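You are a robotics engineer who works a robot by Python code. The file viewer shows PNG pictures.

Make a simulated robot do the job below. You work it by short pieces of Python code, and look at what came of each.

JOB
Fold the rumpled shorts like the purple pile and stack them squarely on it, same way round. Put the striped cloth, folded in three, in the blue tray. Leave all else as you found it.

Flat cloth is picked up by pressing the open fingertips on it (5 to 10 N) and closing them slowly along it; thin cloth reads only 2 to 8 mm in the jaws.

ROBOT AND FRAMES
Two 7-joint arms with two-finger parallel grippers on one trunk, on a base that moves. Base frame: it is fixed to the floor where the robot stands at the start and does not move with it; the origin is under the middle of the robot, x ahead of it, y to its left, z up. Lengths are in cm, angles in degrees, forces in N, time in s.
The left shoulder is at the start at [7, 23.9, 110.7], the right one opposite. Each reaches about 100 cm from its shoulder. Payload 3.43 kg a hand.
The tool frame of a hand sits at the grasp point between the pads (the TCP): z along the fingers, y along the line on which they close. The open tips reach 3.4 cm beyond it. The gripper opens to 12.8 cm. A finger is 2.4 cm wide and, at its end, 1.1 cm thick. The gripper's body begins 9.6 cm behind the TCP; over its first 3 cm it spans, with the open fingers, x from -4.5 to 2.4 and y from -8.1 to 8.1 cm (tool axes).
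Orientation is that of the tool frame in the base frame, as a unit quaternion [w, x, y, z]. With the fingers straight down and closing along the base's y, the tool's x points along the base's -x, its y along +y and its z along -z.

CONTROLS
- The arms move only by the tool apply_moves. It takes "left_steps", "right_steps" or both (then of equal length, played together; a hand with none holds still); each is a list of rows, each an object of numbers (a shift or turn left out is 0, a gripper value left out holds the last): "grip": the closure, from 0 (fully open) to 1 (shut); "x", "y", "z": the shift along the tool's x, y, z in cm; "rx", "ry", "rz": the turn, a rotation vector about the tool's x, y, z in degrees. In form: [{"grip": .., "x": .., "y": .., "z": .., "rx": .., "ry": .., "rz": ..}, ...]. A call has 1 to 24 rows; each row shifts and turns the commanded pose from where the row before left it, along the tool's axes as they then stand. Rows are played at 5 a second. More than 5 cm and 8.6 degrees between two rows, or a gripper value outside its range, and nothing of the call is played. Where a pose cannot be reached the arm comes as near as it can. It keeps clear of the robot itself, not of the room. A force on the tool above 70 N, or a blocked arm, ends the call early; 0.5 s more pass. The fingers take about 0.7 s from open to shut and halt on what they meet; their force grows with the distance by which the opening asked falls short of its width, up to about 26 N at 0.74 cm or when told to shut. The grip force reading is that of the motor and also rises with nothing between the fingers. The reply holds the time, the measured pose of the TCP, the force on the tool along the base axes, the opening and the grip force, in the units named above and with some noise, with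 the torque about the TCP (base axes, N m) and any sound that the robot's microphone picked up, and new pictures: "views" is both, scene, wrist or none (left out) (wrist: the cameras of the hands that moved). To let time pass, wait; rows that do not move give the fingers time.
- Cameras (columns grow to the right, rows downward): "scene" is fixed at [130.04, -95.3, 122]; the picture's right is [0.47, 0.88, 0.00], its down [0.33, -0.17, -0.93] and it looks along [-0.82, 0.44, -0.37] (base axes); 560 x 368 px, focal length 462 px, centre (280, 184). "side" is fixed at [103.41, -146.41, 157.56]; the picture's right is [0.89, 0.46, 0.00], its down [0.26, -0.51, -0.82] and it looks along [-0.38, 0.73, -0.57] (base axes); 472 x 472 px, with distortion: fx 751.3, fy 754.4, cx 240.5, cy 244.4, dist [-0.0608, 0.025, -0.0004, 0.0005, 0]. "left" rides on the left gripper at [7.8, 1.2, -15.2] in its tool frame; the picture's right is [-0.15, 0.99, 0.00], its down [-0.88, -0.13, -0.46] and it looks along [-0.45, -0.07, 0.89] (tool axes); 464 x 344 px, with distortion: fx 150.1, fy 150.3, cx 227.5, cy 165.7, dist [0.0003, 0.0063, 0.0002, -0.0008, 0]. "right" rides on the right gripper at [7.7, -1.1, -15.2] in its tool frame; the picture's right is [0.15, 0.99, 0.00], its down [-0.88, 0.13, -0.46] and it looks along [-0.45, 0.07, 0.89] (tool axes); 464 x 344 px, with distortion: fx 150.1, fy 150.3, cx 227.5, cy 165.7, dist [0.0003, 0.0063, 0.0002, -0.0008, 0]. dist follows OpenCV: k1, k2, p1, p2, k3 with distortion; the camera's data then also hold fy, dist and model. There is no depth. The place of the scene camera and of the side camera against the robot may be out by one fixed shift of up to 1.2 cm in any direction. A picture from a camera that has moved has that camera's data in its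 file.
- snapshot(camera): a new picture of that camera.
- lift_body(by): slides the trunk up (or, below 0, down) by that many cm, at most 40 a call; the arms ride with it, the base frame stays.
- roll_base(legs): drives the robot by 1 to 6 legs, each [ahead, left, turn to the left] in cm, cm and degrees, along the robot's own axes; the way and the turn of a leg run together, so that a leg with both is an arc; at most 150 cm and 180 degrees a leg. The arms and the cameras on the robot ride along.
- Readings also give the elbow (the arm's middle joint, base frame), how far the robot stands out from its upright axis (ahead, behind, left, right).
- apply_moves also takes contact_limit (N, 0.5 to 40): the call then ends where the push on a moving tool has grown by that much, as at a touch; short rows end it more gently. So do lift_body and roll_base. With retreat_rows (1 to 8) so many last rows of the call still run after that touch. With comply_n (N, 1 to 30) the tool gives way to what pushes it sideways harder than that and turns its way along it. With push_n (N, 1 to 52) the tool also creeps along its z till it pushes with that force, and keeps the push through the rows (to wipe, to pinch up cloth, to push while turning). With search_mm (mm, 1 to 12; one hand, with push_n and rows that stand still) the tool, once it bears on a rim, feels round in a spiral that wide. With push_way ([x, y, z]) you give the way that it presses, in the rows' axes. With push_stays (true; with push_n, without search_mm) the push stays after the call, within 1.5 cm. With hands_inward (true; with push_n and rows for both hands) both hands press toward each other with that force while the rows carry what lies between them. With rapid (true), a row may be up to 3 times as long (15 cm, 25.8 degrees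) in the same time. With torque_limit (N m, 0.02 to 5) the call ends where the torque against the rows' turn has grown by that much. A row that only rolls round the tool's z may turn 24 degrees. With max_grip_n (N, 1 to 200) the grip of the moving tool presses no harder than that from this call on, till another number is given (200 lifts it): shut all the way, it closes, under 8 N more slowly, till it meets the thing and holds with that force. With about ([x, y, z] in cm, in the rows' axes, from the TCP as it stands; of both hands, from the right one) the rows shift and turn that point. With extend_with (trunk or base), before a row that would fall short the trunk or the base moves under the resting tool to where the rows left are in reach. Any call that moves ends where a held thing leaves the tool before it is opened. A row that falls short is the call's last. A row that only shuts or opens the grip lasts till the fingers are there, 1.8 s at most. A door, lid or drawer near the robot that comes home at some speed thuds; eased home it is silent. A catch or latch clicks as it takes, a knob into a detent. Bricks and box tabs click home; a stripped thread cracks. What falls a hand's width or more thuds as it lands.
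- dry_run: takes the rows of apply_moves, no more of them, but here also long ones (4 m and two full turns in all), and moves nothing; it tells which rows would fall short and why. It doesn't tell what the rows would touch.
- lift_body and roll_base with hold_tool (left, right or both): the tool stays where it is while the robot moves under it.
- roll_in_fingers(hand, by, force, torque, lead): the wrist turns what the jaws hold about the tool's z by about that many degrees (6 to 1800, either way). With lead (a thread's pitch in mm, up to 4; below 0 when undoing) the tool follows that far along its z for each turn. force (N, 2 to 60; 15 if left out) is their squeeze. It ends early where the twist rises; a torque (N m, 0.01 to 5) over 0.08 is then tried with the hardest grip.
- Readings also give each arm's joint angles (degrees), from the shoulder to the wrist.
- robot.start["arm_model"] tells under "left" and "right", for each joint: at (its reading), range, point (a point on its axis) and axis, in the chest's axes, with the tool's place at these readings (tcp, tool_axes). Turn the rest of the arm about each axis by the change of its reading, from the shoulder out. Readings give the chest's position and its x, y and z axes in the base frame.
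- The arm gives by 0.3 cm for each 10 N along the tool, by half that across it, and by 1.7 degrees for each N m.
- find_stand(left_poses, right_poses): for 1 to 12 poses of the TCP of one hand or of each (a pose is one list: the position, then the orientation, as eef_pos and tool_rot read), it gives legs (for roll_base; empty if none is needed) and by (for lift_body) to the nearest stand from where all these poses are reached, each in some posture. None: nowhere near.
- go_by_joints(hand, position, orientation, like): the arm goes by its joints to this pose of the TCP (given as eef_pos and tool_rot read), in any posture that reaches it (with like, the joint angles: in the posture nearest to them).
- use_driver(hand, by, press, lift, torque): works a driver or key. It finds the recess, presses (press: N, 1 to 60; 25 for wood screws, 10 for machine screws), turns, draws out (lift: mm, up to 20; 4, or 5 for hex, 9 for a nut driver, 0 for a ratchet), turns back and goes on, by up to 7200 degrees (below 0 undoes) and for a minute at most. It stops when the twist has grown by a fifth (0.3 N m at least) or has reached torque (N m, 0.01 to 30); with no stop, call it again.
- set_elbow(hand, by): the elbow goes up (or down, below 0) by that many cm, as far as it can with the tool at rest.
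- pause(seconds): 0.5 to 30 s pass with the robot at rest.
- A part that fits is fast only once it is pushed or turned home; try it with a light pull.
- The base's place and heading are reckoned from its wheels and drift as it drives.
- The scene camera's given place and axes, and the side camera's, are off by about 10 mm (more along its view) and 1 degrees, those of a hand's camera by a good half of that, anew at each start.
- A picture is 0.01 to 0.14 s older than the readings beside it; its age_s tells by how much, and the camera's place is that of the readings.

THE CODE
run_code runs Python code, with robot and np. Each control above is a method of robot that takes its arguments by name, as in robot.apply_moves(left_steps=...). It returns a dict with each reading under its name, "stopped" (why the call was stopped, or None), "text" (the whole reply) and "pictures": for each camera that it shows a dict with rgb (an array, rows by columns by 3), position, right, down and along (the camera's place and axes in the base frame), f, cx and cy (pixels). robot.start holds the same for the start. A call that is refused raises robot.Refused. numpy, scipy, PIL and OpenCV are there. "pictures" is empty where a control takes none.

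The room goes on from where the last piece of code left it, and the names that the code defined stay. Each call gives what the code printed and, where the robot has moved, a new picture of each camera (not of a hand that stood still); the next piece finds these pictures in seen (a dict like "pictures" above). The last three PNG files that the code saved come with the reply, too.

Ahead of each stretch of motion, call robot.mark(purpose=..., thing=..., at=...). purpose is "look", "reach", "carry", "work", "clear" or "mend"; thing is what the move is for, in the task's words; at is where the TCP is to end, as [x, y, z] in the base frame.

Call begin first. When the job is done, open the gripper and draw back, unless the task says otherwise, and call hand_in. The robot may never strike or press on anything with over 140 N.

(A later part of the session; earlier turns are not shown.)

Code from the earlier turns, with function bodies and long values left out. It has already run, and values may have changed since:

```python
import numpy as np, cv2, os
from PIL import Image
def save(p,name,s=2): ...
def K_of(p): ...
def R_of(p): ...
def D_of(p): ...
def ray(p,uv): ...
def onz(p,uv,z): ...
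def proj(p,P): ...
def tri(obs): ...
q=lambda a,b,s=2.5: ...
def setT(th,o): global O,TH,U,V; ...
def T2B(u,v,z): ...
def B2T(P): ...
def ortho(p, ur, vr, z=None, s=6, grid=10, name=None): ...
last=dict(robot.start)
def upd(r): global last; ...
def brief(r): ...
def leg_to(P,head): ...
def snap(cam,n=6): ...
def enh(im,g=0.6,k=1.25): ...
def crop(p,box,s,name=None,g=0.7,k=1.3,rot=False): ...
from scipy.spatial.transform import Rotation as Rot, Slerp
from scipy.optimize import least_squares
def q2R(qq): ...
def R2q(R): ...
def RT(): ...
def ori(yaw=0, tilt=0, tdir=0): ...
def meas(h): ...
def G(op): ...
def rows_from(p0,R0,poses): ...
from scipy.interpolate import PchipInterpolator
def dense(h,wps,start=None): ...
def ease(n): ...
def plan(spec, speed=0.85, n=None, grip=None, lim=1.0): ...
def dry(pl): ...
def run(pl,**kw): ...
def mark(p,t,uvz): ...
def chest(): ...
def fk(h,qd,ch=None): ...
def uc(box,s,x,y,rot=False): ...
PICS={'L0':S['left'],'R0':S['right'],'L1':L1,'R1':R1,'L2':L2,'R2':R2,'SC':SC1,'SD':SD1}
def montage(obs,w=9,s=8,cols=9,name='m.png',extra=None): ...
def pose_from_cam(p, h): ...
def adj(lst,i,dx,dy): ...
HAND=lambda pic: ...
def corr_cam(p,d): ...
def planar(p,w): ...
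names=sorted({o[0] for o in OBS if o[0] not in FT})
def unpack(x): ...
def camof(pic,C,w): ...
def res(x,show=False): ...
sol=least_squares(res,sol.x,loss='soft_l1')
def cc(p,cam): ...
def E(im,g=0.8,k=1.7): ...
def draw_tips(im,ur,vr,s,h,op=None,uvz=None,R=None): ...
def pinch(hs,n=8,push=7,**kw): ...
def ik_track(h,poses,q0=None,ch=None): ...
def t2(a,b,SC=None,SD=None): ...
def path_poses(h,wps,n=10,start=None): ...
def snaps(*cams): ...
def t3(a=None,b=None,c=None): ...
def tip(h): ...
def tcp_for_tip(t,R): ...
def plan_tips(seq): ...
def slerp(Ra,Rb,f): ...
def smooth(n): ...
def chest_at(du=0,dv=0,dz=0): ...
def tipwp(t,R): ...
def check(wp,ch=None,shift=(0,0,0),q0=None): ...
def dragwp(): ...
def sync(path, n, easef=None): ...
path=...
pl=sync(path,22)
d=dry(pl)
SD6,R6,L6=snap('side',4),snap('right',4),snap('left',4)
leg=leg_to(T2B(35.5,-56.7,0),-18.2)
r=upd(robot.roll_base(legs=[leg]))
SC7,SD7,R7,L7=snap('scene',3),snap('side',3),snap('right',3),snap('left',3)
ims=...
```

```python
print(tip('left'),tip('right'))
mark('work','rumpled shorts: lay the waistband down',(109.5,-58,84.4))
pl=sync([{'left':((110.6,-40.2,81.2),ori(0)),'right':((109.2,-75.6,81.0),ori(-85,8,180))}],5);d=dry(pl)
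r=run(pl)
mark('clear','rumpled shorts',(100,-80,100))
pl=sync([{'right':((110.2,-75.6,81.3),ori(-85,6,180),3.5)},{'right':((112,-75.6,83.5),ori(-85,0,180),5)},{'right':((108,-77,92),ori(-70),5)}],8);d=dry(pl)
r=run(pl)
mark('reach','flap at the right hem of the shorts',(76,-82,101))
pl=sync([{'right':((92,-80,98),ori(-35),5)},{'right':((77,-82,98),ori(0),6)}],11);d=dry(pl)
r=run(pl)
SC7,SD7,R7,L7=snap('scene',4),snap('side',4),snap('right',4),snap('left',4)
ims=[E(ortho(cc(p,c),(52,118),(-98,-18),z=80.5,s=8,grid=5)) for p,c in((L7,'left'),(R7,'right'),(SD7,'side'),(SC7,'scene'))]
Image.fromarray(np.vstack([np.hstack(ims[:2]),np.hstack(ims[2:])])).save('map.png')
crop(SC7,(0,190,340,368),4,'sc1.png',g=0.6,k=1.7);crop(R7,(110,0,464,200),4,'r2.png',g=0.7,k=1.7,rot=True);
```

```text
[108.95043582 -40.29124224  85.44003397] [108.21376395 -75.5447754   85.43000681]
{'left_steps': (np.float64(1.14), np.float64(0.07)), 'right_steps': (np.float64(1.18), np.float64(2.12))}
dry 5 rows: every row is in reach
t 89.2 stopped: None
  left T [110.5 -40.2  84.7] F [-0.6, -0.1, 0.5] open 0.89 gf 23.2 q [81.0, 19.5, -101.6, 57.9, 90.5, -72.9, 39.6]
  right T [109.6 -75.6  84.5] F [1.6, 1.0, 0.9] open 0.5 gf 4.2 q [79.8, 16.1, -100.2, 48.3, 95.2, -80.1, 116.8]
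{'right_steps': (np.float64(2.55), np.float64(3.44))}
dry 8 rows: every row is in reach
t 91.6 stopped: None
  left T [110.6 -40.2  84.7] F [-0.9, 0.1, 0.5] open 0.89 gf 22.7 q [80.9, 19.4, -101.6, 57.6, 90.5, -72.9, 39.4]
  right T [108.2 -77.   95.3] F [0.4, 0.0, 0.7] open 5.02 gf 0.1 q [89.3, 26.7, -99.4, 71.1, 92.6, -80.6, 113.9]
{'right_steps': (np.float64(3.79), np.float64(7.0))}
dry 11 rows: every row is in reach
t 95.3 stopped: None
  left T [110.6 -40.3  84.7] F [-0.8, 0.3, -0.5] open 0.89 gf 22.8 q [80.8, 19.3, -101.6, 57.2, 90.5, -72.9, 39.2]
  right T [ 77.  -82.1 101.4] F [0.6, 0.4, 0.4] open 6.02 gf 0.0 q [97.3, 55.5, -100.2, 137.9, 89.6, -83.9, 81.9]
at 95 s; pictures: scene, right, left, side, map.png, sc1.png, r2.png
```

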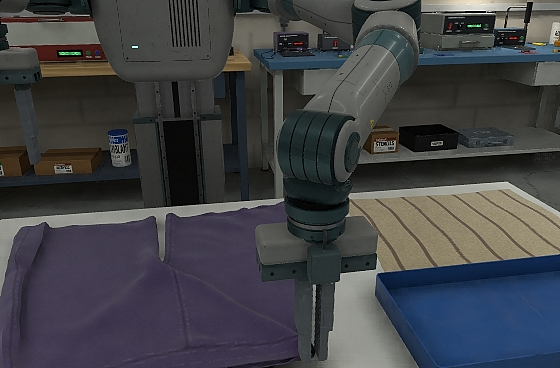

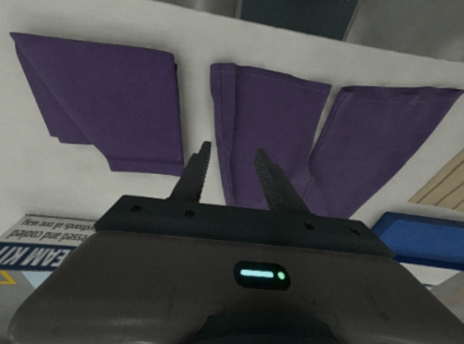

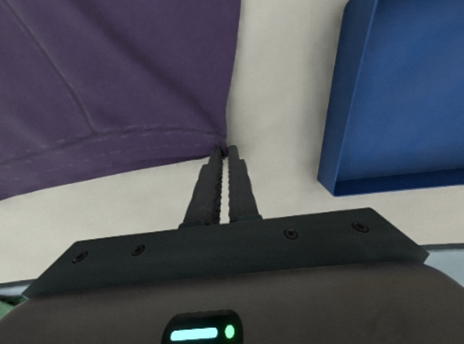

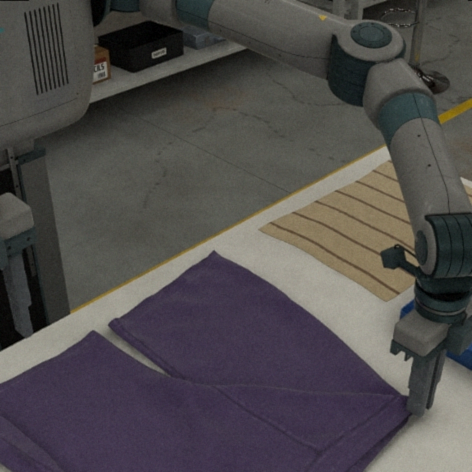

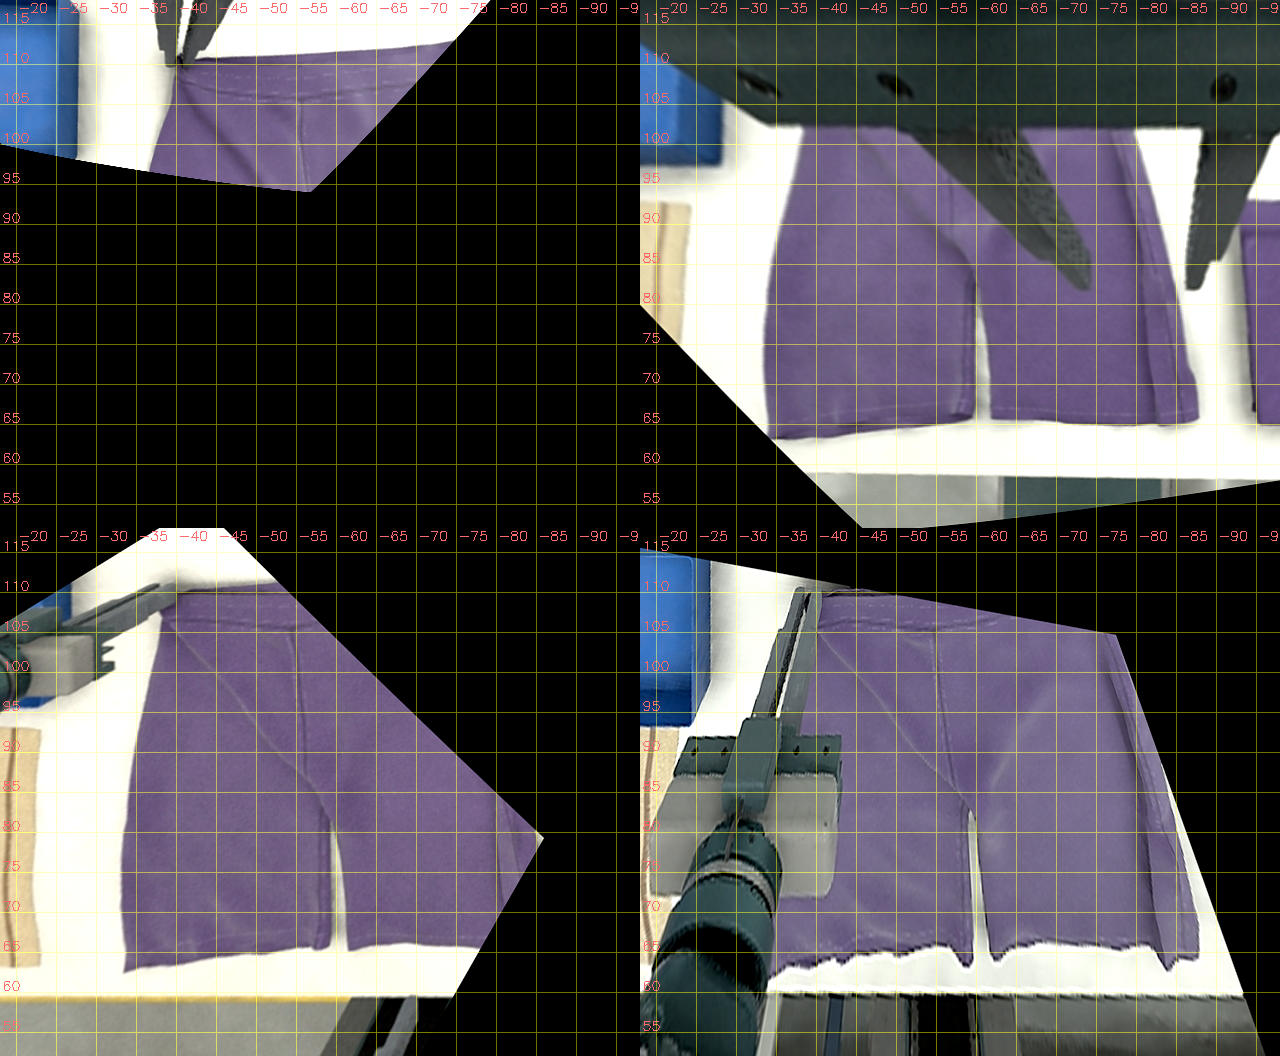

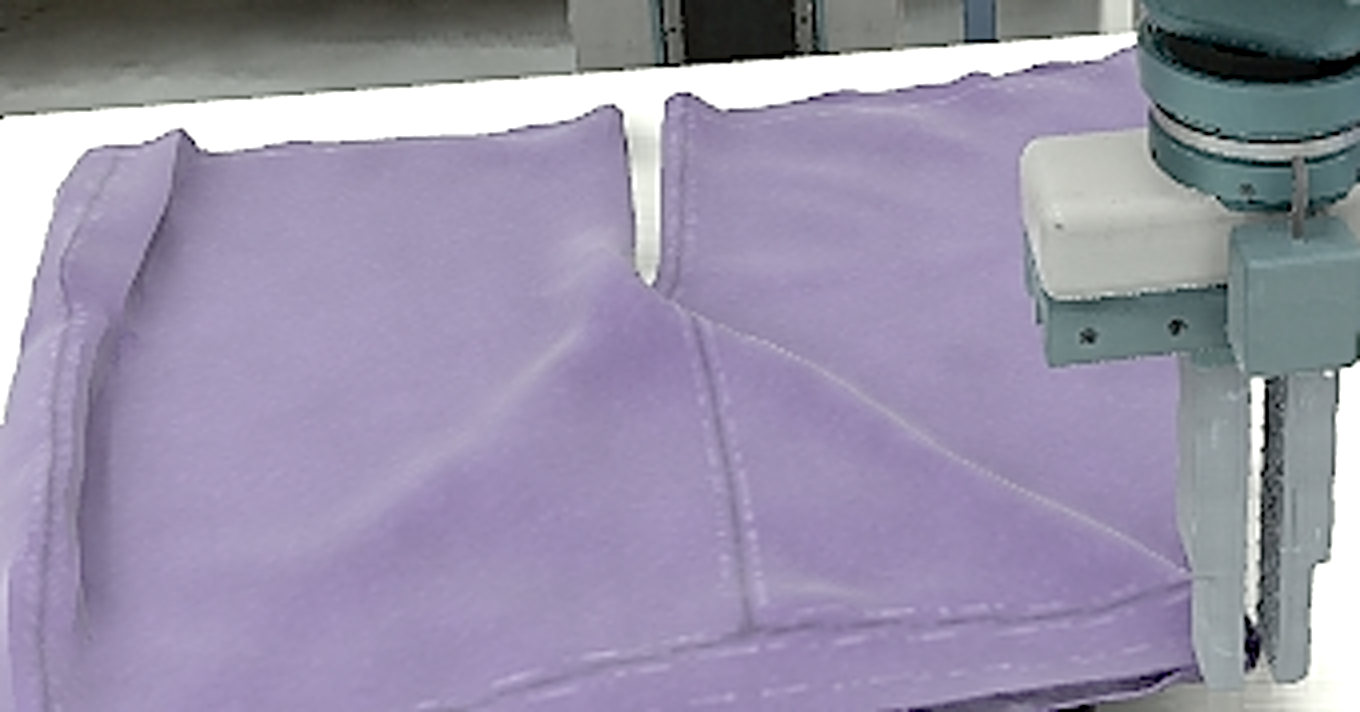

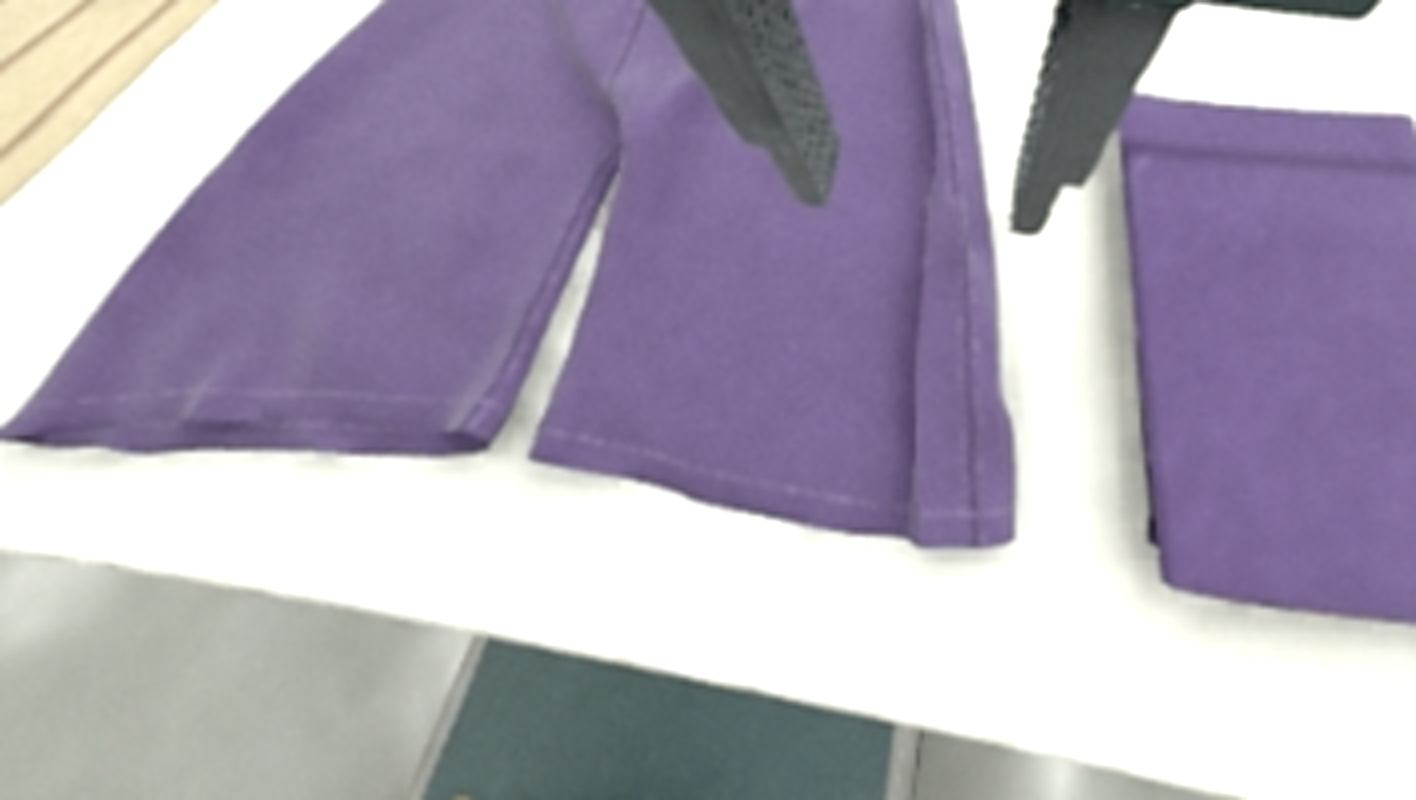

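```python
R7=snap('right',16);SC7=snap('scene',10);SD7=snap('side',12)
def stretch(p,box,s,name=None,rot=False,lo=15,hi=110):
    a=p.get('f32',p['rgb']).astype(np.float32)[box[1]:box[3],box[0]:box[2]]
    a=cv2.resize(a,None,fx=s,fy=s,interpolation=cv2.INTER_CUBIC);a=(np.clip((a-lo)/(hi-lo),0,1)*255).astype(np.uint8)
    if rot:a=a[::-1,::-1].copy()
    if name:Image.fromarray(a).save(name)
    return a
stretch(R7,(195,50,275,130),13,'r2.png',True,20,100)
stretch(R7,(320,70,464,125),10,'r1.png',True,20,100)
Image.fromarray(np.hstack([stretch(SC7,(0,212,75,312),8,None,False,20,105),stretch(SD7,(0,370,100,470),8,None,False,20,105)])).save('sc1.png')
```

```text
at 95 s; pictures: r2.png, r1.png, sc1.png
```

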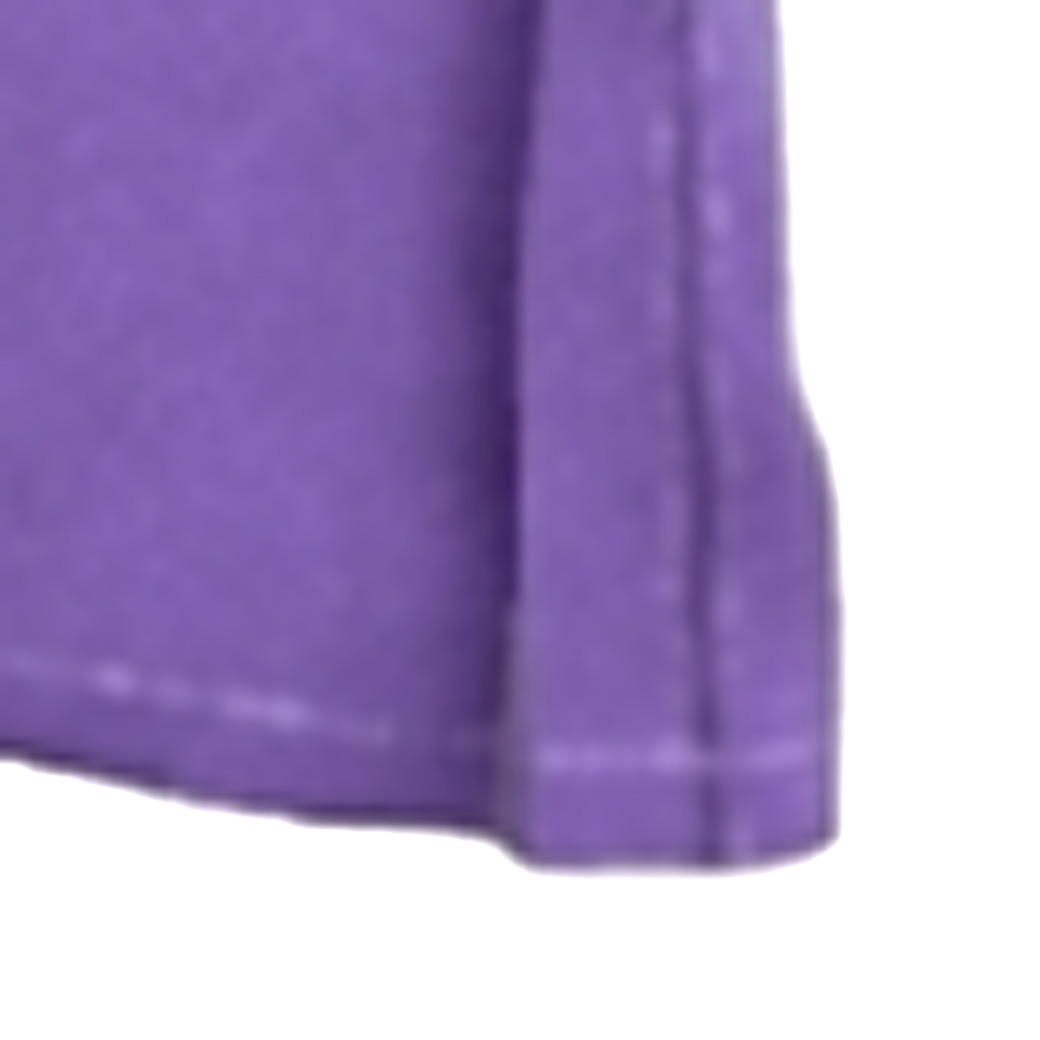

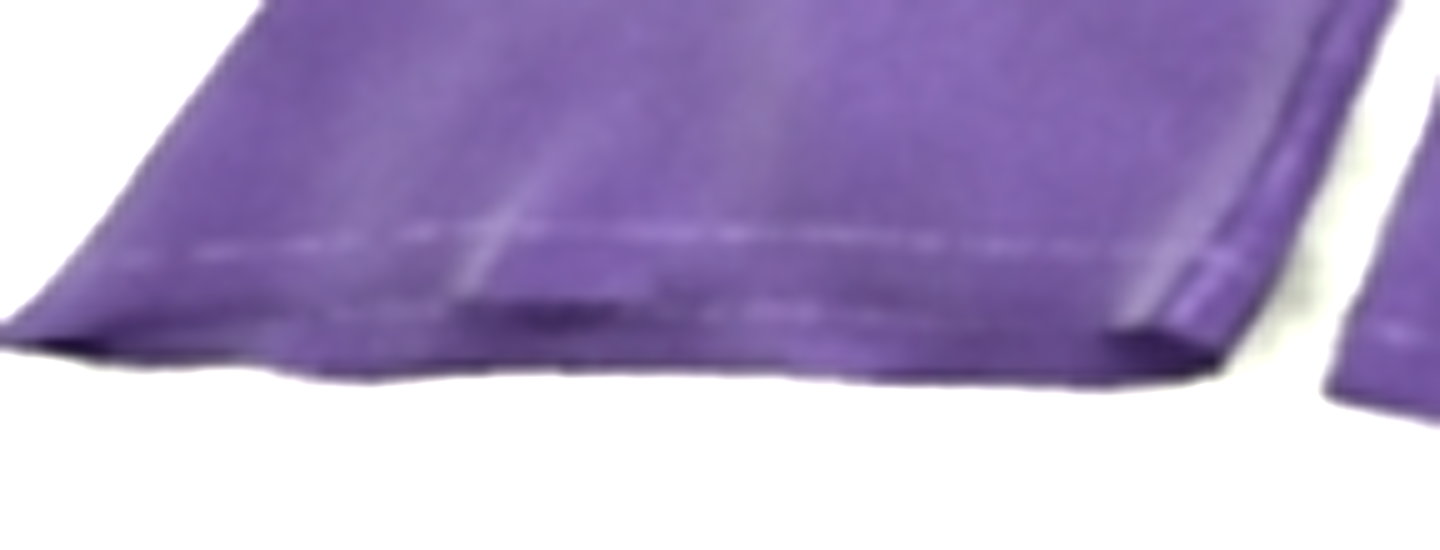

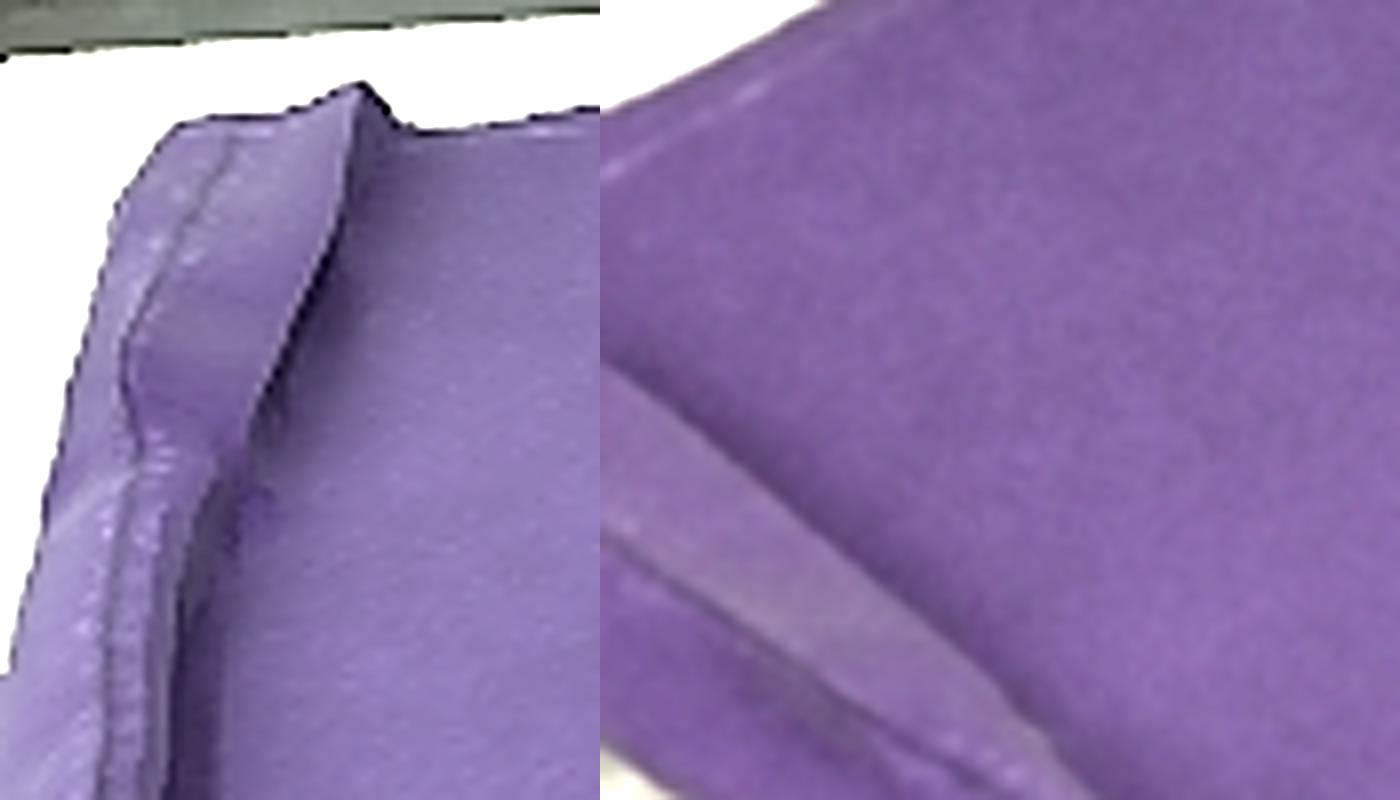

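```python
TH0=np.radians(-18.2)
LM={n:B2T(P) for n,P in zip(names,X_)} if 'X_' in globals() else None
CAL,W0,zt,X_=unpack(sol.x); setT(TH0,(0,0)); LM={n:B2T(P) for n,P in zip(names,X_)}
DRIFT=np.zeros(3)
def cc(p,cam):
    c=corr_cam(p,CAL[cam]); return planar(c,DRIFT) if cam in('scene','side') else c
def set_drift(w):
    global DRIFT
    DRIFT=np.array(w,float); setT(TH0+np.radians(w[2]),(w[0],w[1]))
L7=snap('left',6)
PICS.update(R7=R7,L7=L7,SD7=SD7,SC7=SC7)
obs=[(n,'R7',tuple(proj(cc(R7,'right'),T2B(*LM[n]))[0])) for n in('cC','tr1','p1','p3','p4')]+[('tr1','L7',tuple(proj(cc(L7,'left'),T2B(*LM['tr1']))[0]))]
print(obs)
Pl=T2B(*tip('left'))
montage(obs,w=12,s=9,cols=6)
ims=[E(ortho(cc(p,c),(56,74),(-46,-26),z=80.5,s=30,grid=2)) for p,c in((R7,'right'),(SD7,'side'))]
Image.fromarray(np.hstack(ims)).save('map.png')
```

```text
[('cC', 'R7', (np.float64(410.55407974771776), np.float64(201.0105230699481))), ('tr1', 'R7', (np.float64(400.18181190463156), np.float64(220.2180589324958))), ('p1', 'R7', (np.float64(187.98462177303745), np.float64(176.73352452219166))), ('p3', 'R7', (np.float64(63.63430596226206), np.float64(145.03027107388587))), ('p4', 'R7', (np.float64(53.90686626067378), np.float64(139.2650966755935))), ('tr1', 'L7', (np.float64(404.8594603147041), np.float64(-42.26790360149732)))]
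at 95 s; pictures: m.png, map.png
```

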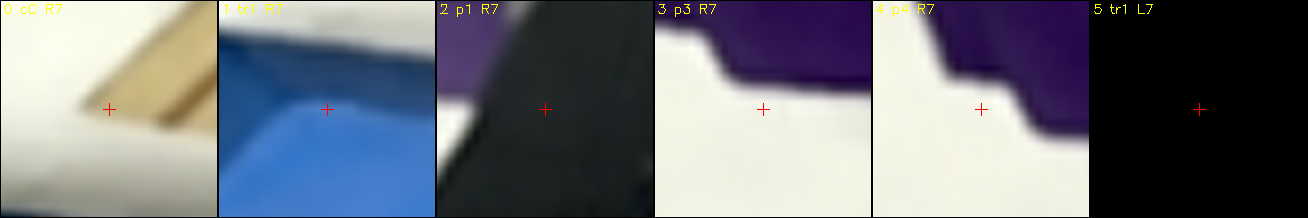

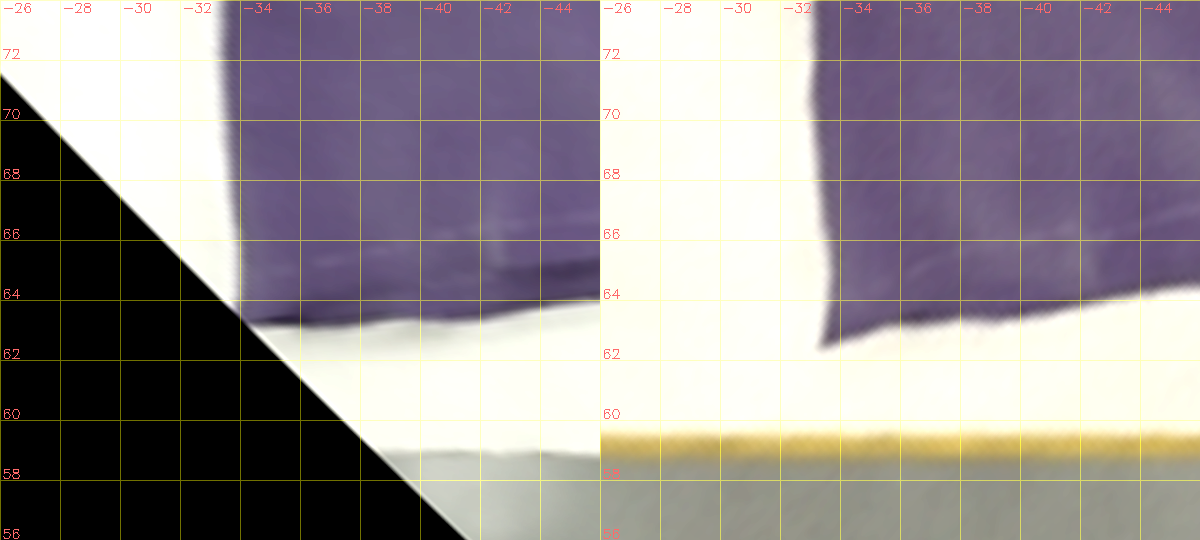

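```python
def fit_drift(ob,prior=1.5):
    w0=DRIFT.copy();c0=np.array([*last['robot x, y, heading'][:2]])
    def f(w):
        set_drift(w);r=[]
        for n,p,cam,uv in ob: r+=list((proj(corr_cam(p,CAL[cam]),T2B(*LM[n]))[0]-uv)/0.6)
        return np.array(r+list((w-w0)/np.array([prior*2,prior*2,prior])))
    s=least_squares(f,w0);f(s.x);print('drift',s.x.round(2),'res px',(s.fun[:-3]*0.6).round(1))
fit_drift([('cC',R7,'right',(407.3,200.7)),('p3',R7,'right',(60.0,141.8)),('p4',R7,'right',(50.2,135.6))])
print(tip('left'),tip('right'))
ur,vr=(56,118),(-95,-26)
ims=[E(ortho(cc(p,c),ur,vr,z=80.6,s=10,grid=5)) for p,c in((L7,'left'),(R7,'right'),(SD7,'side'),(SC7,'scene'))]
Image.fromarray(np.vstack([np.hstack(ims[:2]),np.hstack(ims[2:])])).save('map.png')
```

```text
drift [ 0.56  0.13 -0.58] res px [ 0.7  0.7 -0.2 -0.  -0.3  0.2]
[110.4513501  -39.46691404  81.34003397] [ 77.31853345 -81.5951483   97.98003402]
at 95 s; pictures: map.png
```

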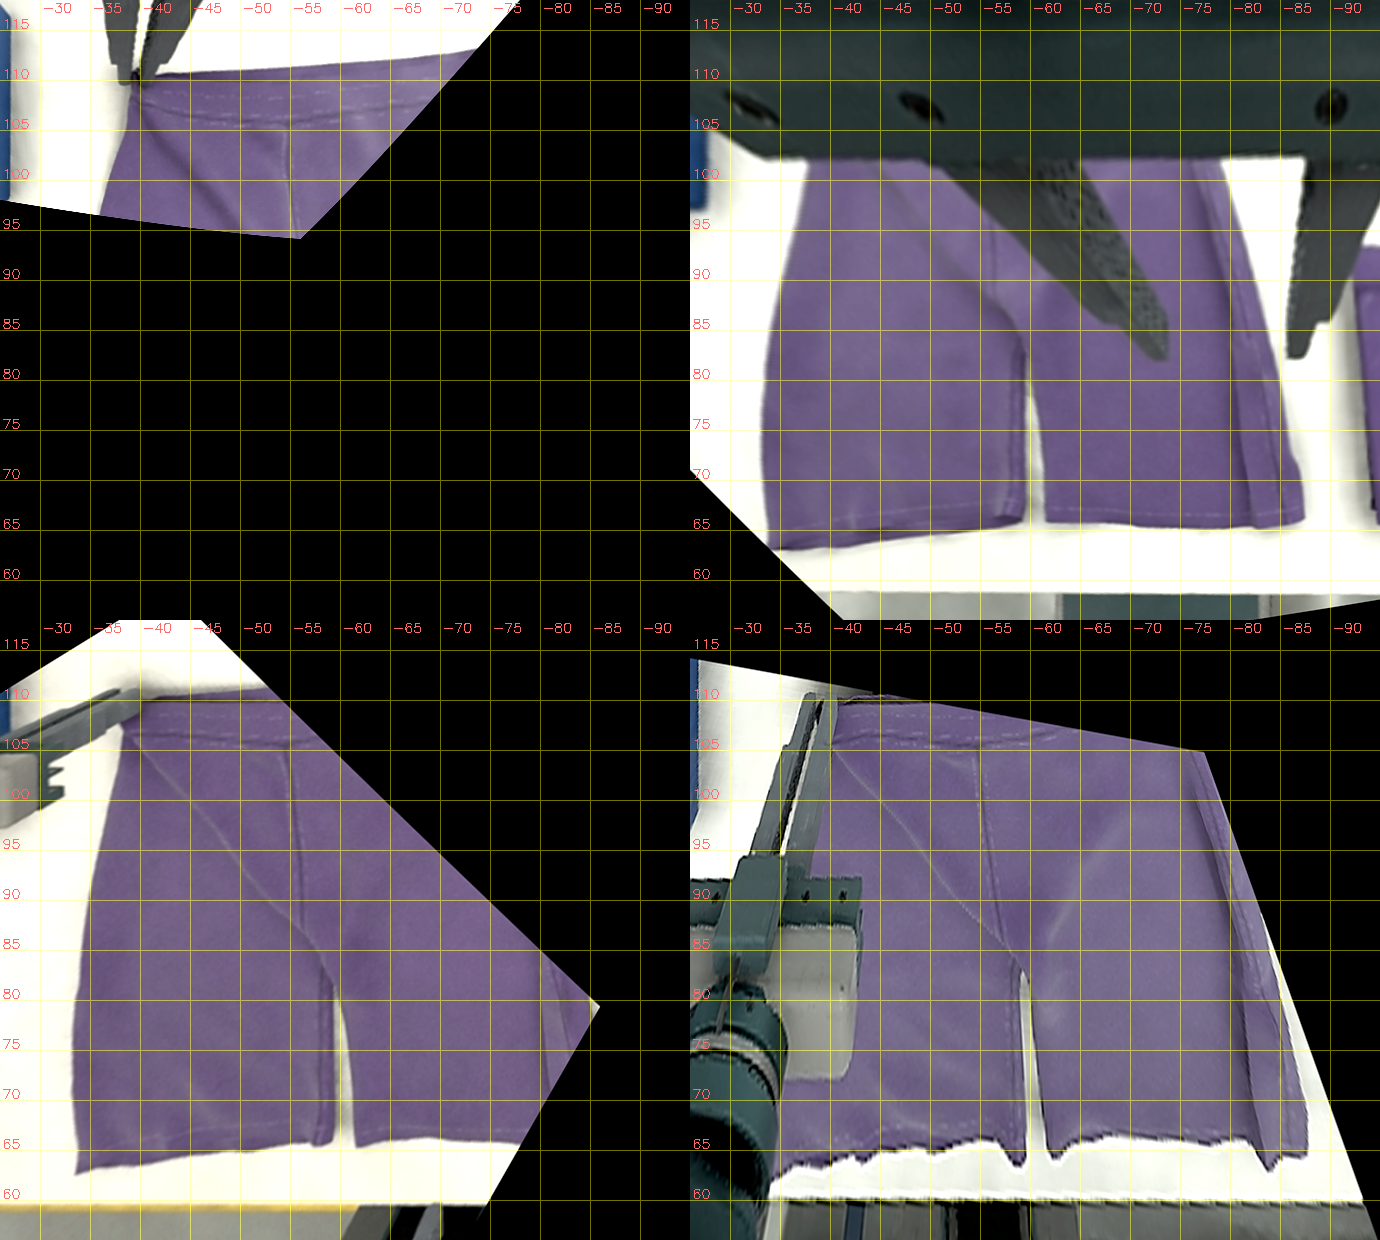

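```python
Rg=ori(2,3,-90)
pl=sync([{'right':((72,-58,94),ori(2),5.5)},{'right':((66,-38,87),Rg,5)},{'right':((65.4,-35.4,83.5),Rg,5)}],14);d=dry(pl)
o=check({'right':[tipwp((72,-58,94),ori(2)),tipwp((65.4,-35.4,80.3),Rg)]})
def foldpath(a0,a1,h0,h1,RL0,RL1,RR0,RR1,ha=16.5,hh=21.5,ts=np.linspace(0,1,9)[1:]):
    path=[]
    for t in ts:
        f=(1-np.cos(np.pi*t))/2; f=0.7*f+0.3*t; s=np.sin(np.pi*t)
        a=np.array(a0)*(1-f)+np.array(a1)*f+np.array([0,0,ha*s]);h=np.array(h0)*(1-f)+np.array(h1)*f+np.array([0,0,hh*s])
        path.append({'left':(a,slerp(RL0,RL1,f)),'right':(h,slerp(RR0,RR1,f))})
    return path
for tl in (30,35,40):
    fp=foldpath(tip('left'),(112.3,-75.3,82),(65.4,-35.4,80.3),(67.6,-86.0,82.2),ori(0),ori(4,tl,-25),Rg,ori(4,10,180))
    qs=ik_track('left',[(T2B(*tcp_for_tip(*w['left'])),w['left'][1]) for w in fp]);print(tl,[(x[0].round().tolist(),round(x[1],1)) for x in qs[3::2]])
qs=ik_track('right',[(T2B(*tcp_for_tip(*w['right'])),w['right'][1]) for w in fp],q0=o['right']);print([(x[0].round().tolist(),round(x[1],1)) for x in qs])
```

```text
{'right_steps': (np.float64(4.18), np.float64(0.53))}
dry 14 rows: every row is in reach
right end [  67.  -17. -102.   98.   69.  -91.  116.] min [  67.  -17. -102.   98.   69.  -92.   89.] max [ 95.  48. -95. 138.  89. -84. 120.] err 0.0
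30 [([87.0, 12.0, -88.0, 70.0, 79.0, -78.0, 61.0], np.float64(0.0)), ([81.0, 1.0, -86.0, 67.0, 64.0, -71.0, 71.0], np.float64(0.0)), ([69.0, -8.0, -87.0, 53.0, 49.0, -59.0, 72.0], np.float64(0.0))]
35 [([87.0, 13.0, -88.0, 74.0, 77.0, -76.0, 63.0], np.float64(0.0)), ([80.0, 3.0, -86.0, 72.0, 59.0, -69.0, 75.0], np.float64(0.0)), ([67.0, -5.0, -87.0, 59.0, 42.0, -57.0, 78.0], np.float64(0.0))]
40 [([87.0, 15.0, -88.0, 77.0, 74.0, -75.0, 65.0], np.float64(0.0)), ([78.0, 5.0, -86.0, 76.0, 53.0, -67.0, 78.0], np.float64(0.0)), ([65.0, -3.0, -86.0, 63.0, 34.0, -56.0, 83.0], np.float64(0.0))]
[([72.0, -14.0, -94.0, 109.0, 76.0, -98.0, 120.0], np.float64(0.0)), ([77.0, -7.0, -86.0, 120.0, 85.0, -102.0, 124.0], np.float64(0.0)), ([81.0, 2.0, -79.0, 130.0, 94.0, -103.0, 126.0], np.float64(0.0)), ([82.0, 15.0, -75.0, 139.0, 100.0, -103.0, 122.0], np.float64(0.0)), ([79.0, 30.0, -72.0, 142.0, 101.0, -104.0, 109.0], np.float64(1.8)), ([71.0, 46.0, -71.0, 142.0, 95.0, -103.0, 92.0], np.float64(2.7)), ([60.0, 58.0, -74.0, 142.0, 83.0, -97.0, 78.0], np.float64(1.1)), ([51.0, 63.0, -78.0, 138.0, 70.0, -90.0, 70.0], np.float64(0.0))]
at 95 s; pictures: scene, side
```

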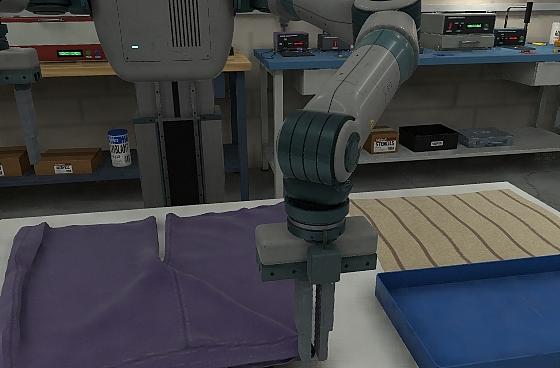

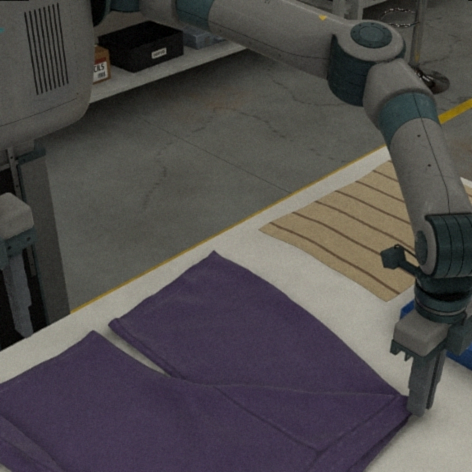

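```python
mark('reach','left hem corner of the shorts',(65.4,-35.4,83.8))
r=run(pl)
R8=snap('right',4)
ur,vr=(56,74),(-48,-24)
Image.fromarray(draw_tips(E(ortho(cc(R8,'right'),ur,vr,z=80.6,s=36,grid=2)),ur,vr,36,'right')).save('map.png')
stretch(R8,(60,60,330,200),5,'r2.png',True,15,130);
```

```text
t 99.5 stopped: None
  left T [110.5 -39.3  84.7] F [-1.0, 0.1, 0.2] open 0.89 gf 22.7 q [80.9, 19.3, -101.6, 57.4, 90.6, -73.0, 39.3]
  right T [ 65.2 -35.3  86.8] F [1.0, 0.1, 0.3] open 5.12 gf 0.0 q [79.2, -20.0, -106.7, 101.2, 78.8, -82.1, 121.5]
at 100 s; pictures: scene, right, side, map.png, r2.png
```

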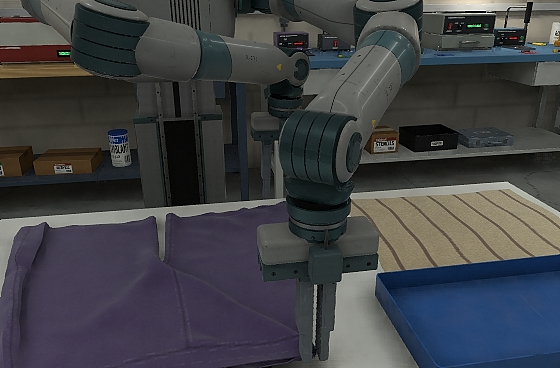

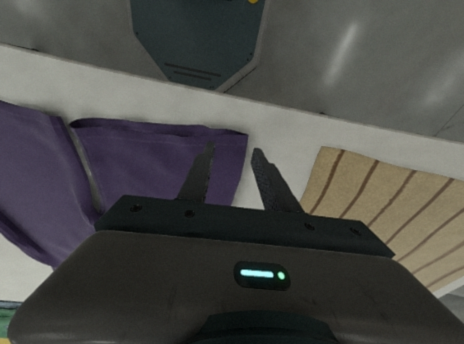

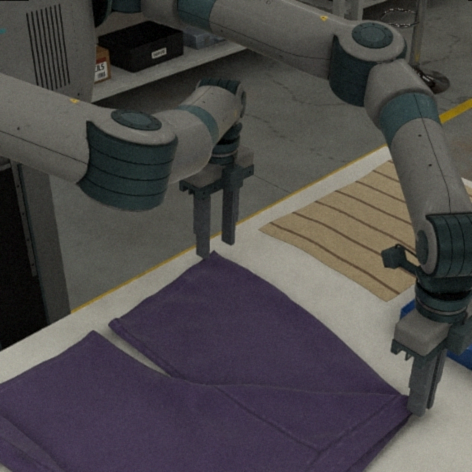

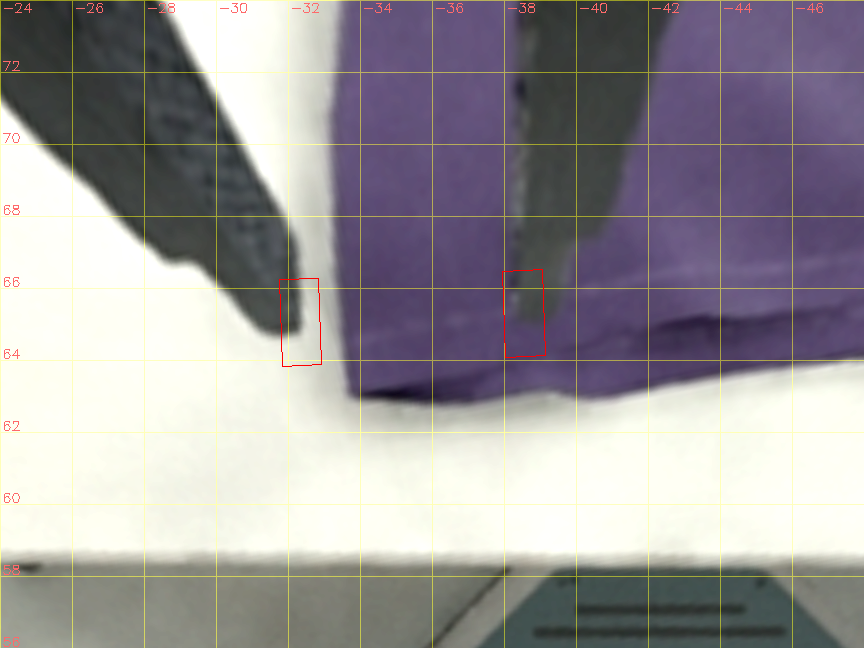

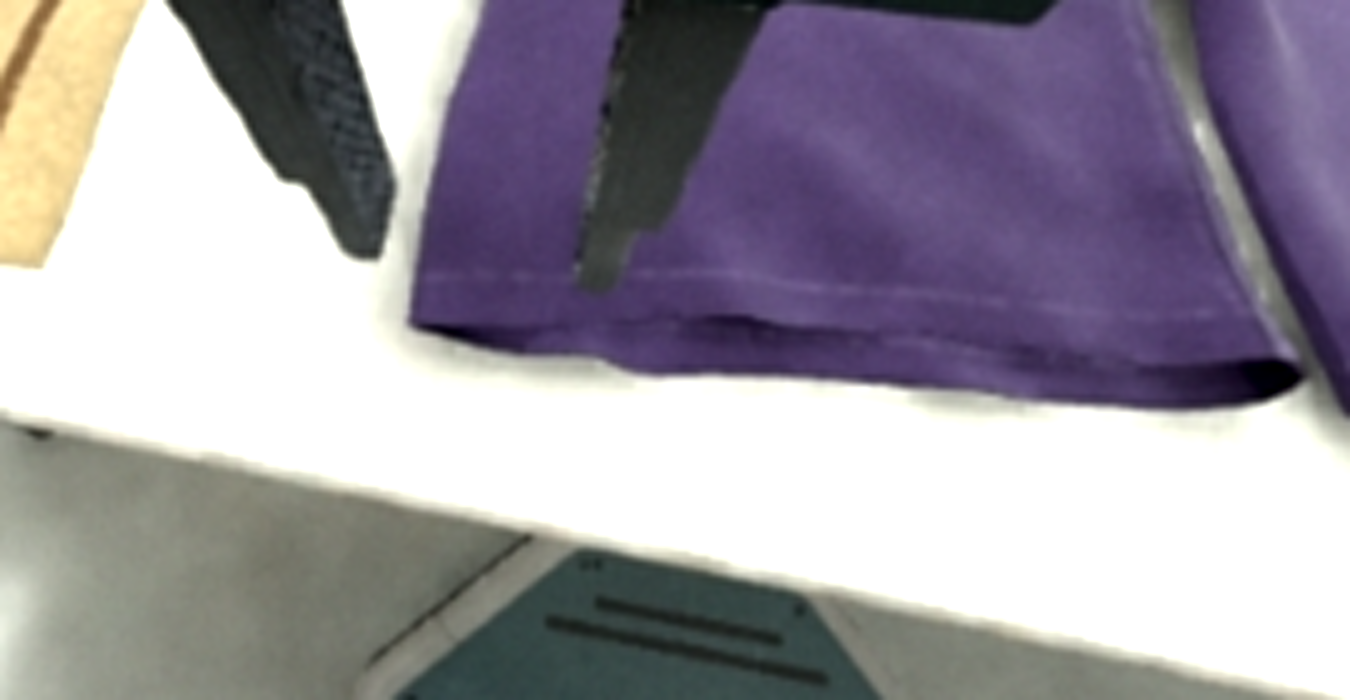

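```python
r=run(sync([{'right':((65.6,-35.3,81.2),Rg)}],2))
r=upd(robot.apply_moves(right_steps=[dict(z=0.35)]*5,contact_limit=4));brief(r)
r=pinch(['right'])
R8=snap('right',4);SD8=snap('side',4)
stretch(R8,(130,80,310,200),6,'r2.png',True,15,130);stretch(SD8,(160,200,270,310),8,'sd1.png',False,15,130);
```

```text
{'right_steps': (np.float64(1.11), np.float64(0.13))}
t 100.5 stopped: None
  left T [110.5 -39.3  84.7] F [-1.2, -0.1, 0.1] open 0.89 gf 22.7 q [80.9, 19.3, -101.6, 57.4, 90.6, -73.0, 39.3]
  right T [ 65.6 -35.2  84.5] F [-0.3, 0.7, 0.4] open 5.12 gf 0.0 q [78.0, -20.1, -109.2, 99.2, 77.6, -80.0, 120.4]
t 102.0 stopped: stopped in row 5 (right hand): the force on the tool changed by as much as was asked; the commanded pose now lies on the row's line, as far along as the tool got
  left T [110.5 -39.3  84.8] F [-0.9, 0.5, 0.0] open 0.89 gf 23.2 q [81.0, 19.3, -101.5, 57.5, 90.6, -73.1, 39.4]
  right T [ 65.6 -35.2  83.6] F [0.6, -0.2, 1.3] open 5.12 gf 0.1 q [77.1, -20.1, -109.9, 98.6, 76.7, -79.6, 120.3]
t 110.8 stopped: None
  left T [110.4 -39.3  84.8] F [-0.7, 0.6, 0.0] open 0.89 gf 22.8 q [81.0, 19.3, -101.5, 57.4, 90.6, -73.1, 39.4]
  right T [ 65.6 -35.2  83.6] F [2.3, -0.7, 7.4] open 0.7 gf 2.6 q [76.8, -20.0, -109.8, 98.7, 76.4, -79.9, 120.4]
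at 111 s; pictures: scene, right, side, r2.png, sd1.png
```

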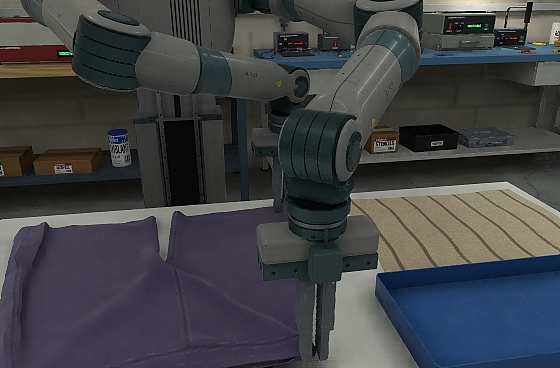

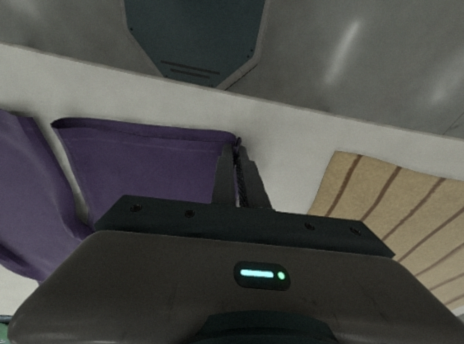

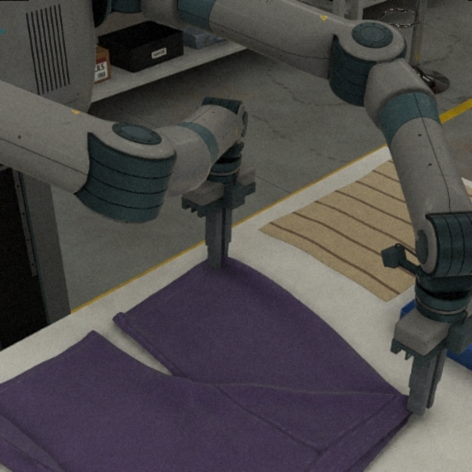

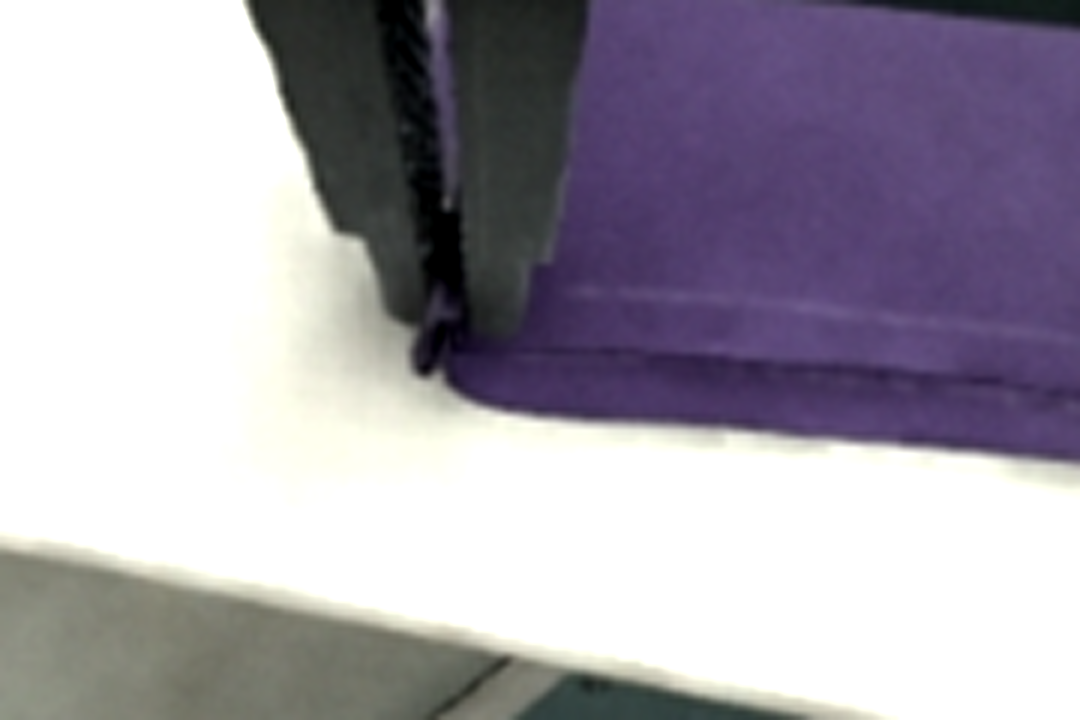

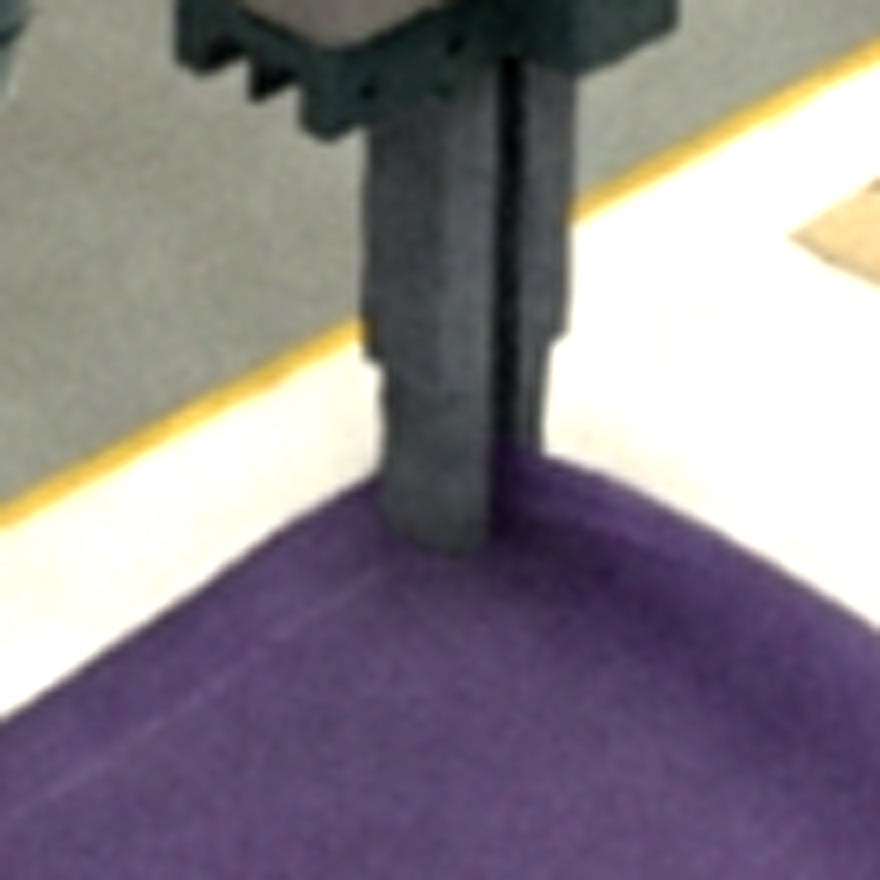

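```python
a0,h0=tip('left'),tip('right');print(a0,h0)
RLe=ori(4,33,-25)
fp=foldpath(a0,(112.2,-75.6,82),h0,(68.0,-84.5,82.2),meas('left')[1],RLe,meas('right')[1],ori(4,10,180),ha=16,hh=20.5,ts=np.linspace(0,1,11)[1:])
for i,w in enumerate(fp):
    t=(i+1)/10; w['right']=(w['right'][0],ori(2+2*t,np.interp(t,[0,0.35,0.6,0.8,1],[0,10,21,20,12]),180))
pl=sync(fp[:9],20);d=dry(pl)
if 'every row' in d['text']:
    mark('work','shorts: fold leg over leg',(112,-75,85))
    r=run(pl)
    L8,R8,SC8,SD8=snap('left',2),snap('right',2),snap('scene',2),snap('side',2)
    print(tip('left'),tip('right'))
    ur,vr=(56,120),(-98,-48)
    ims=[E(ortho(cc(p,c),ur,vr,z=80.8,s=9,grid=5)) for p,c in((L8,'left'),(R8,'right'),(SC8,'scene'))]
    Image.fromarray(np.hstack(ims)).save('map.png')
```

```text
[110.42219103 -39.3500819   81.41003397] [ 65.60496488 -35.42369914  80.21470636]
{'left_steps': (np.float64(2.57), np.float64(2.2)), 'right_steps': (np.float64(3.33), np.float64(2.11))}
dry 20 rows: every row is in reach
t 116.2 stopped: None
  left T [110.5 -73.4  89.8] F [-1.2, -1.0, -1.7] open 0.88 gf 22.4 q [82.2, -3.8, -103.4, 64.0, 62.2, -54.2, 84.0]
  right T [ 68.8 -82.2  91.4] F [2.0, 0.0, 0.5] open 0.34 gf 26.0 q [73.4, 56.6, -93.0, 138.2, 86.9, -87.9, 78.2]
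[112.09234096 -74.09528399  86.90198267] [ 67.84359573 -82.21110441  88.18063725]
at 116 s; pictures: scene, right, left, side, map.png
```

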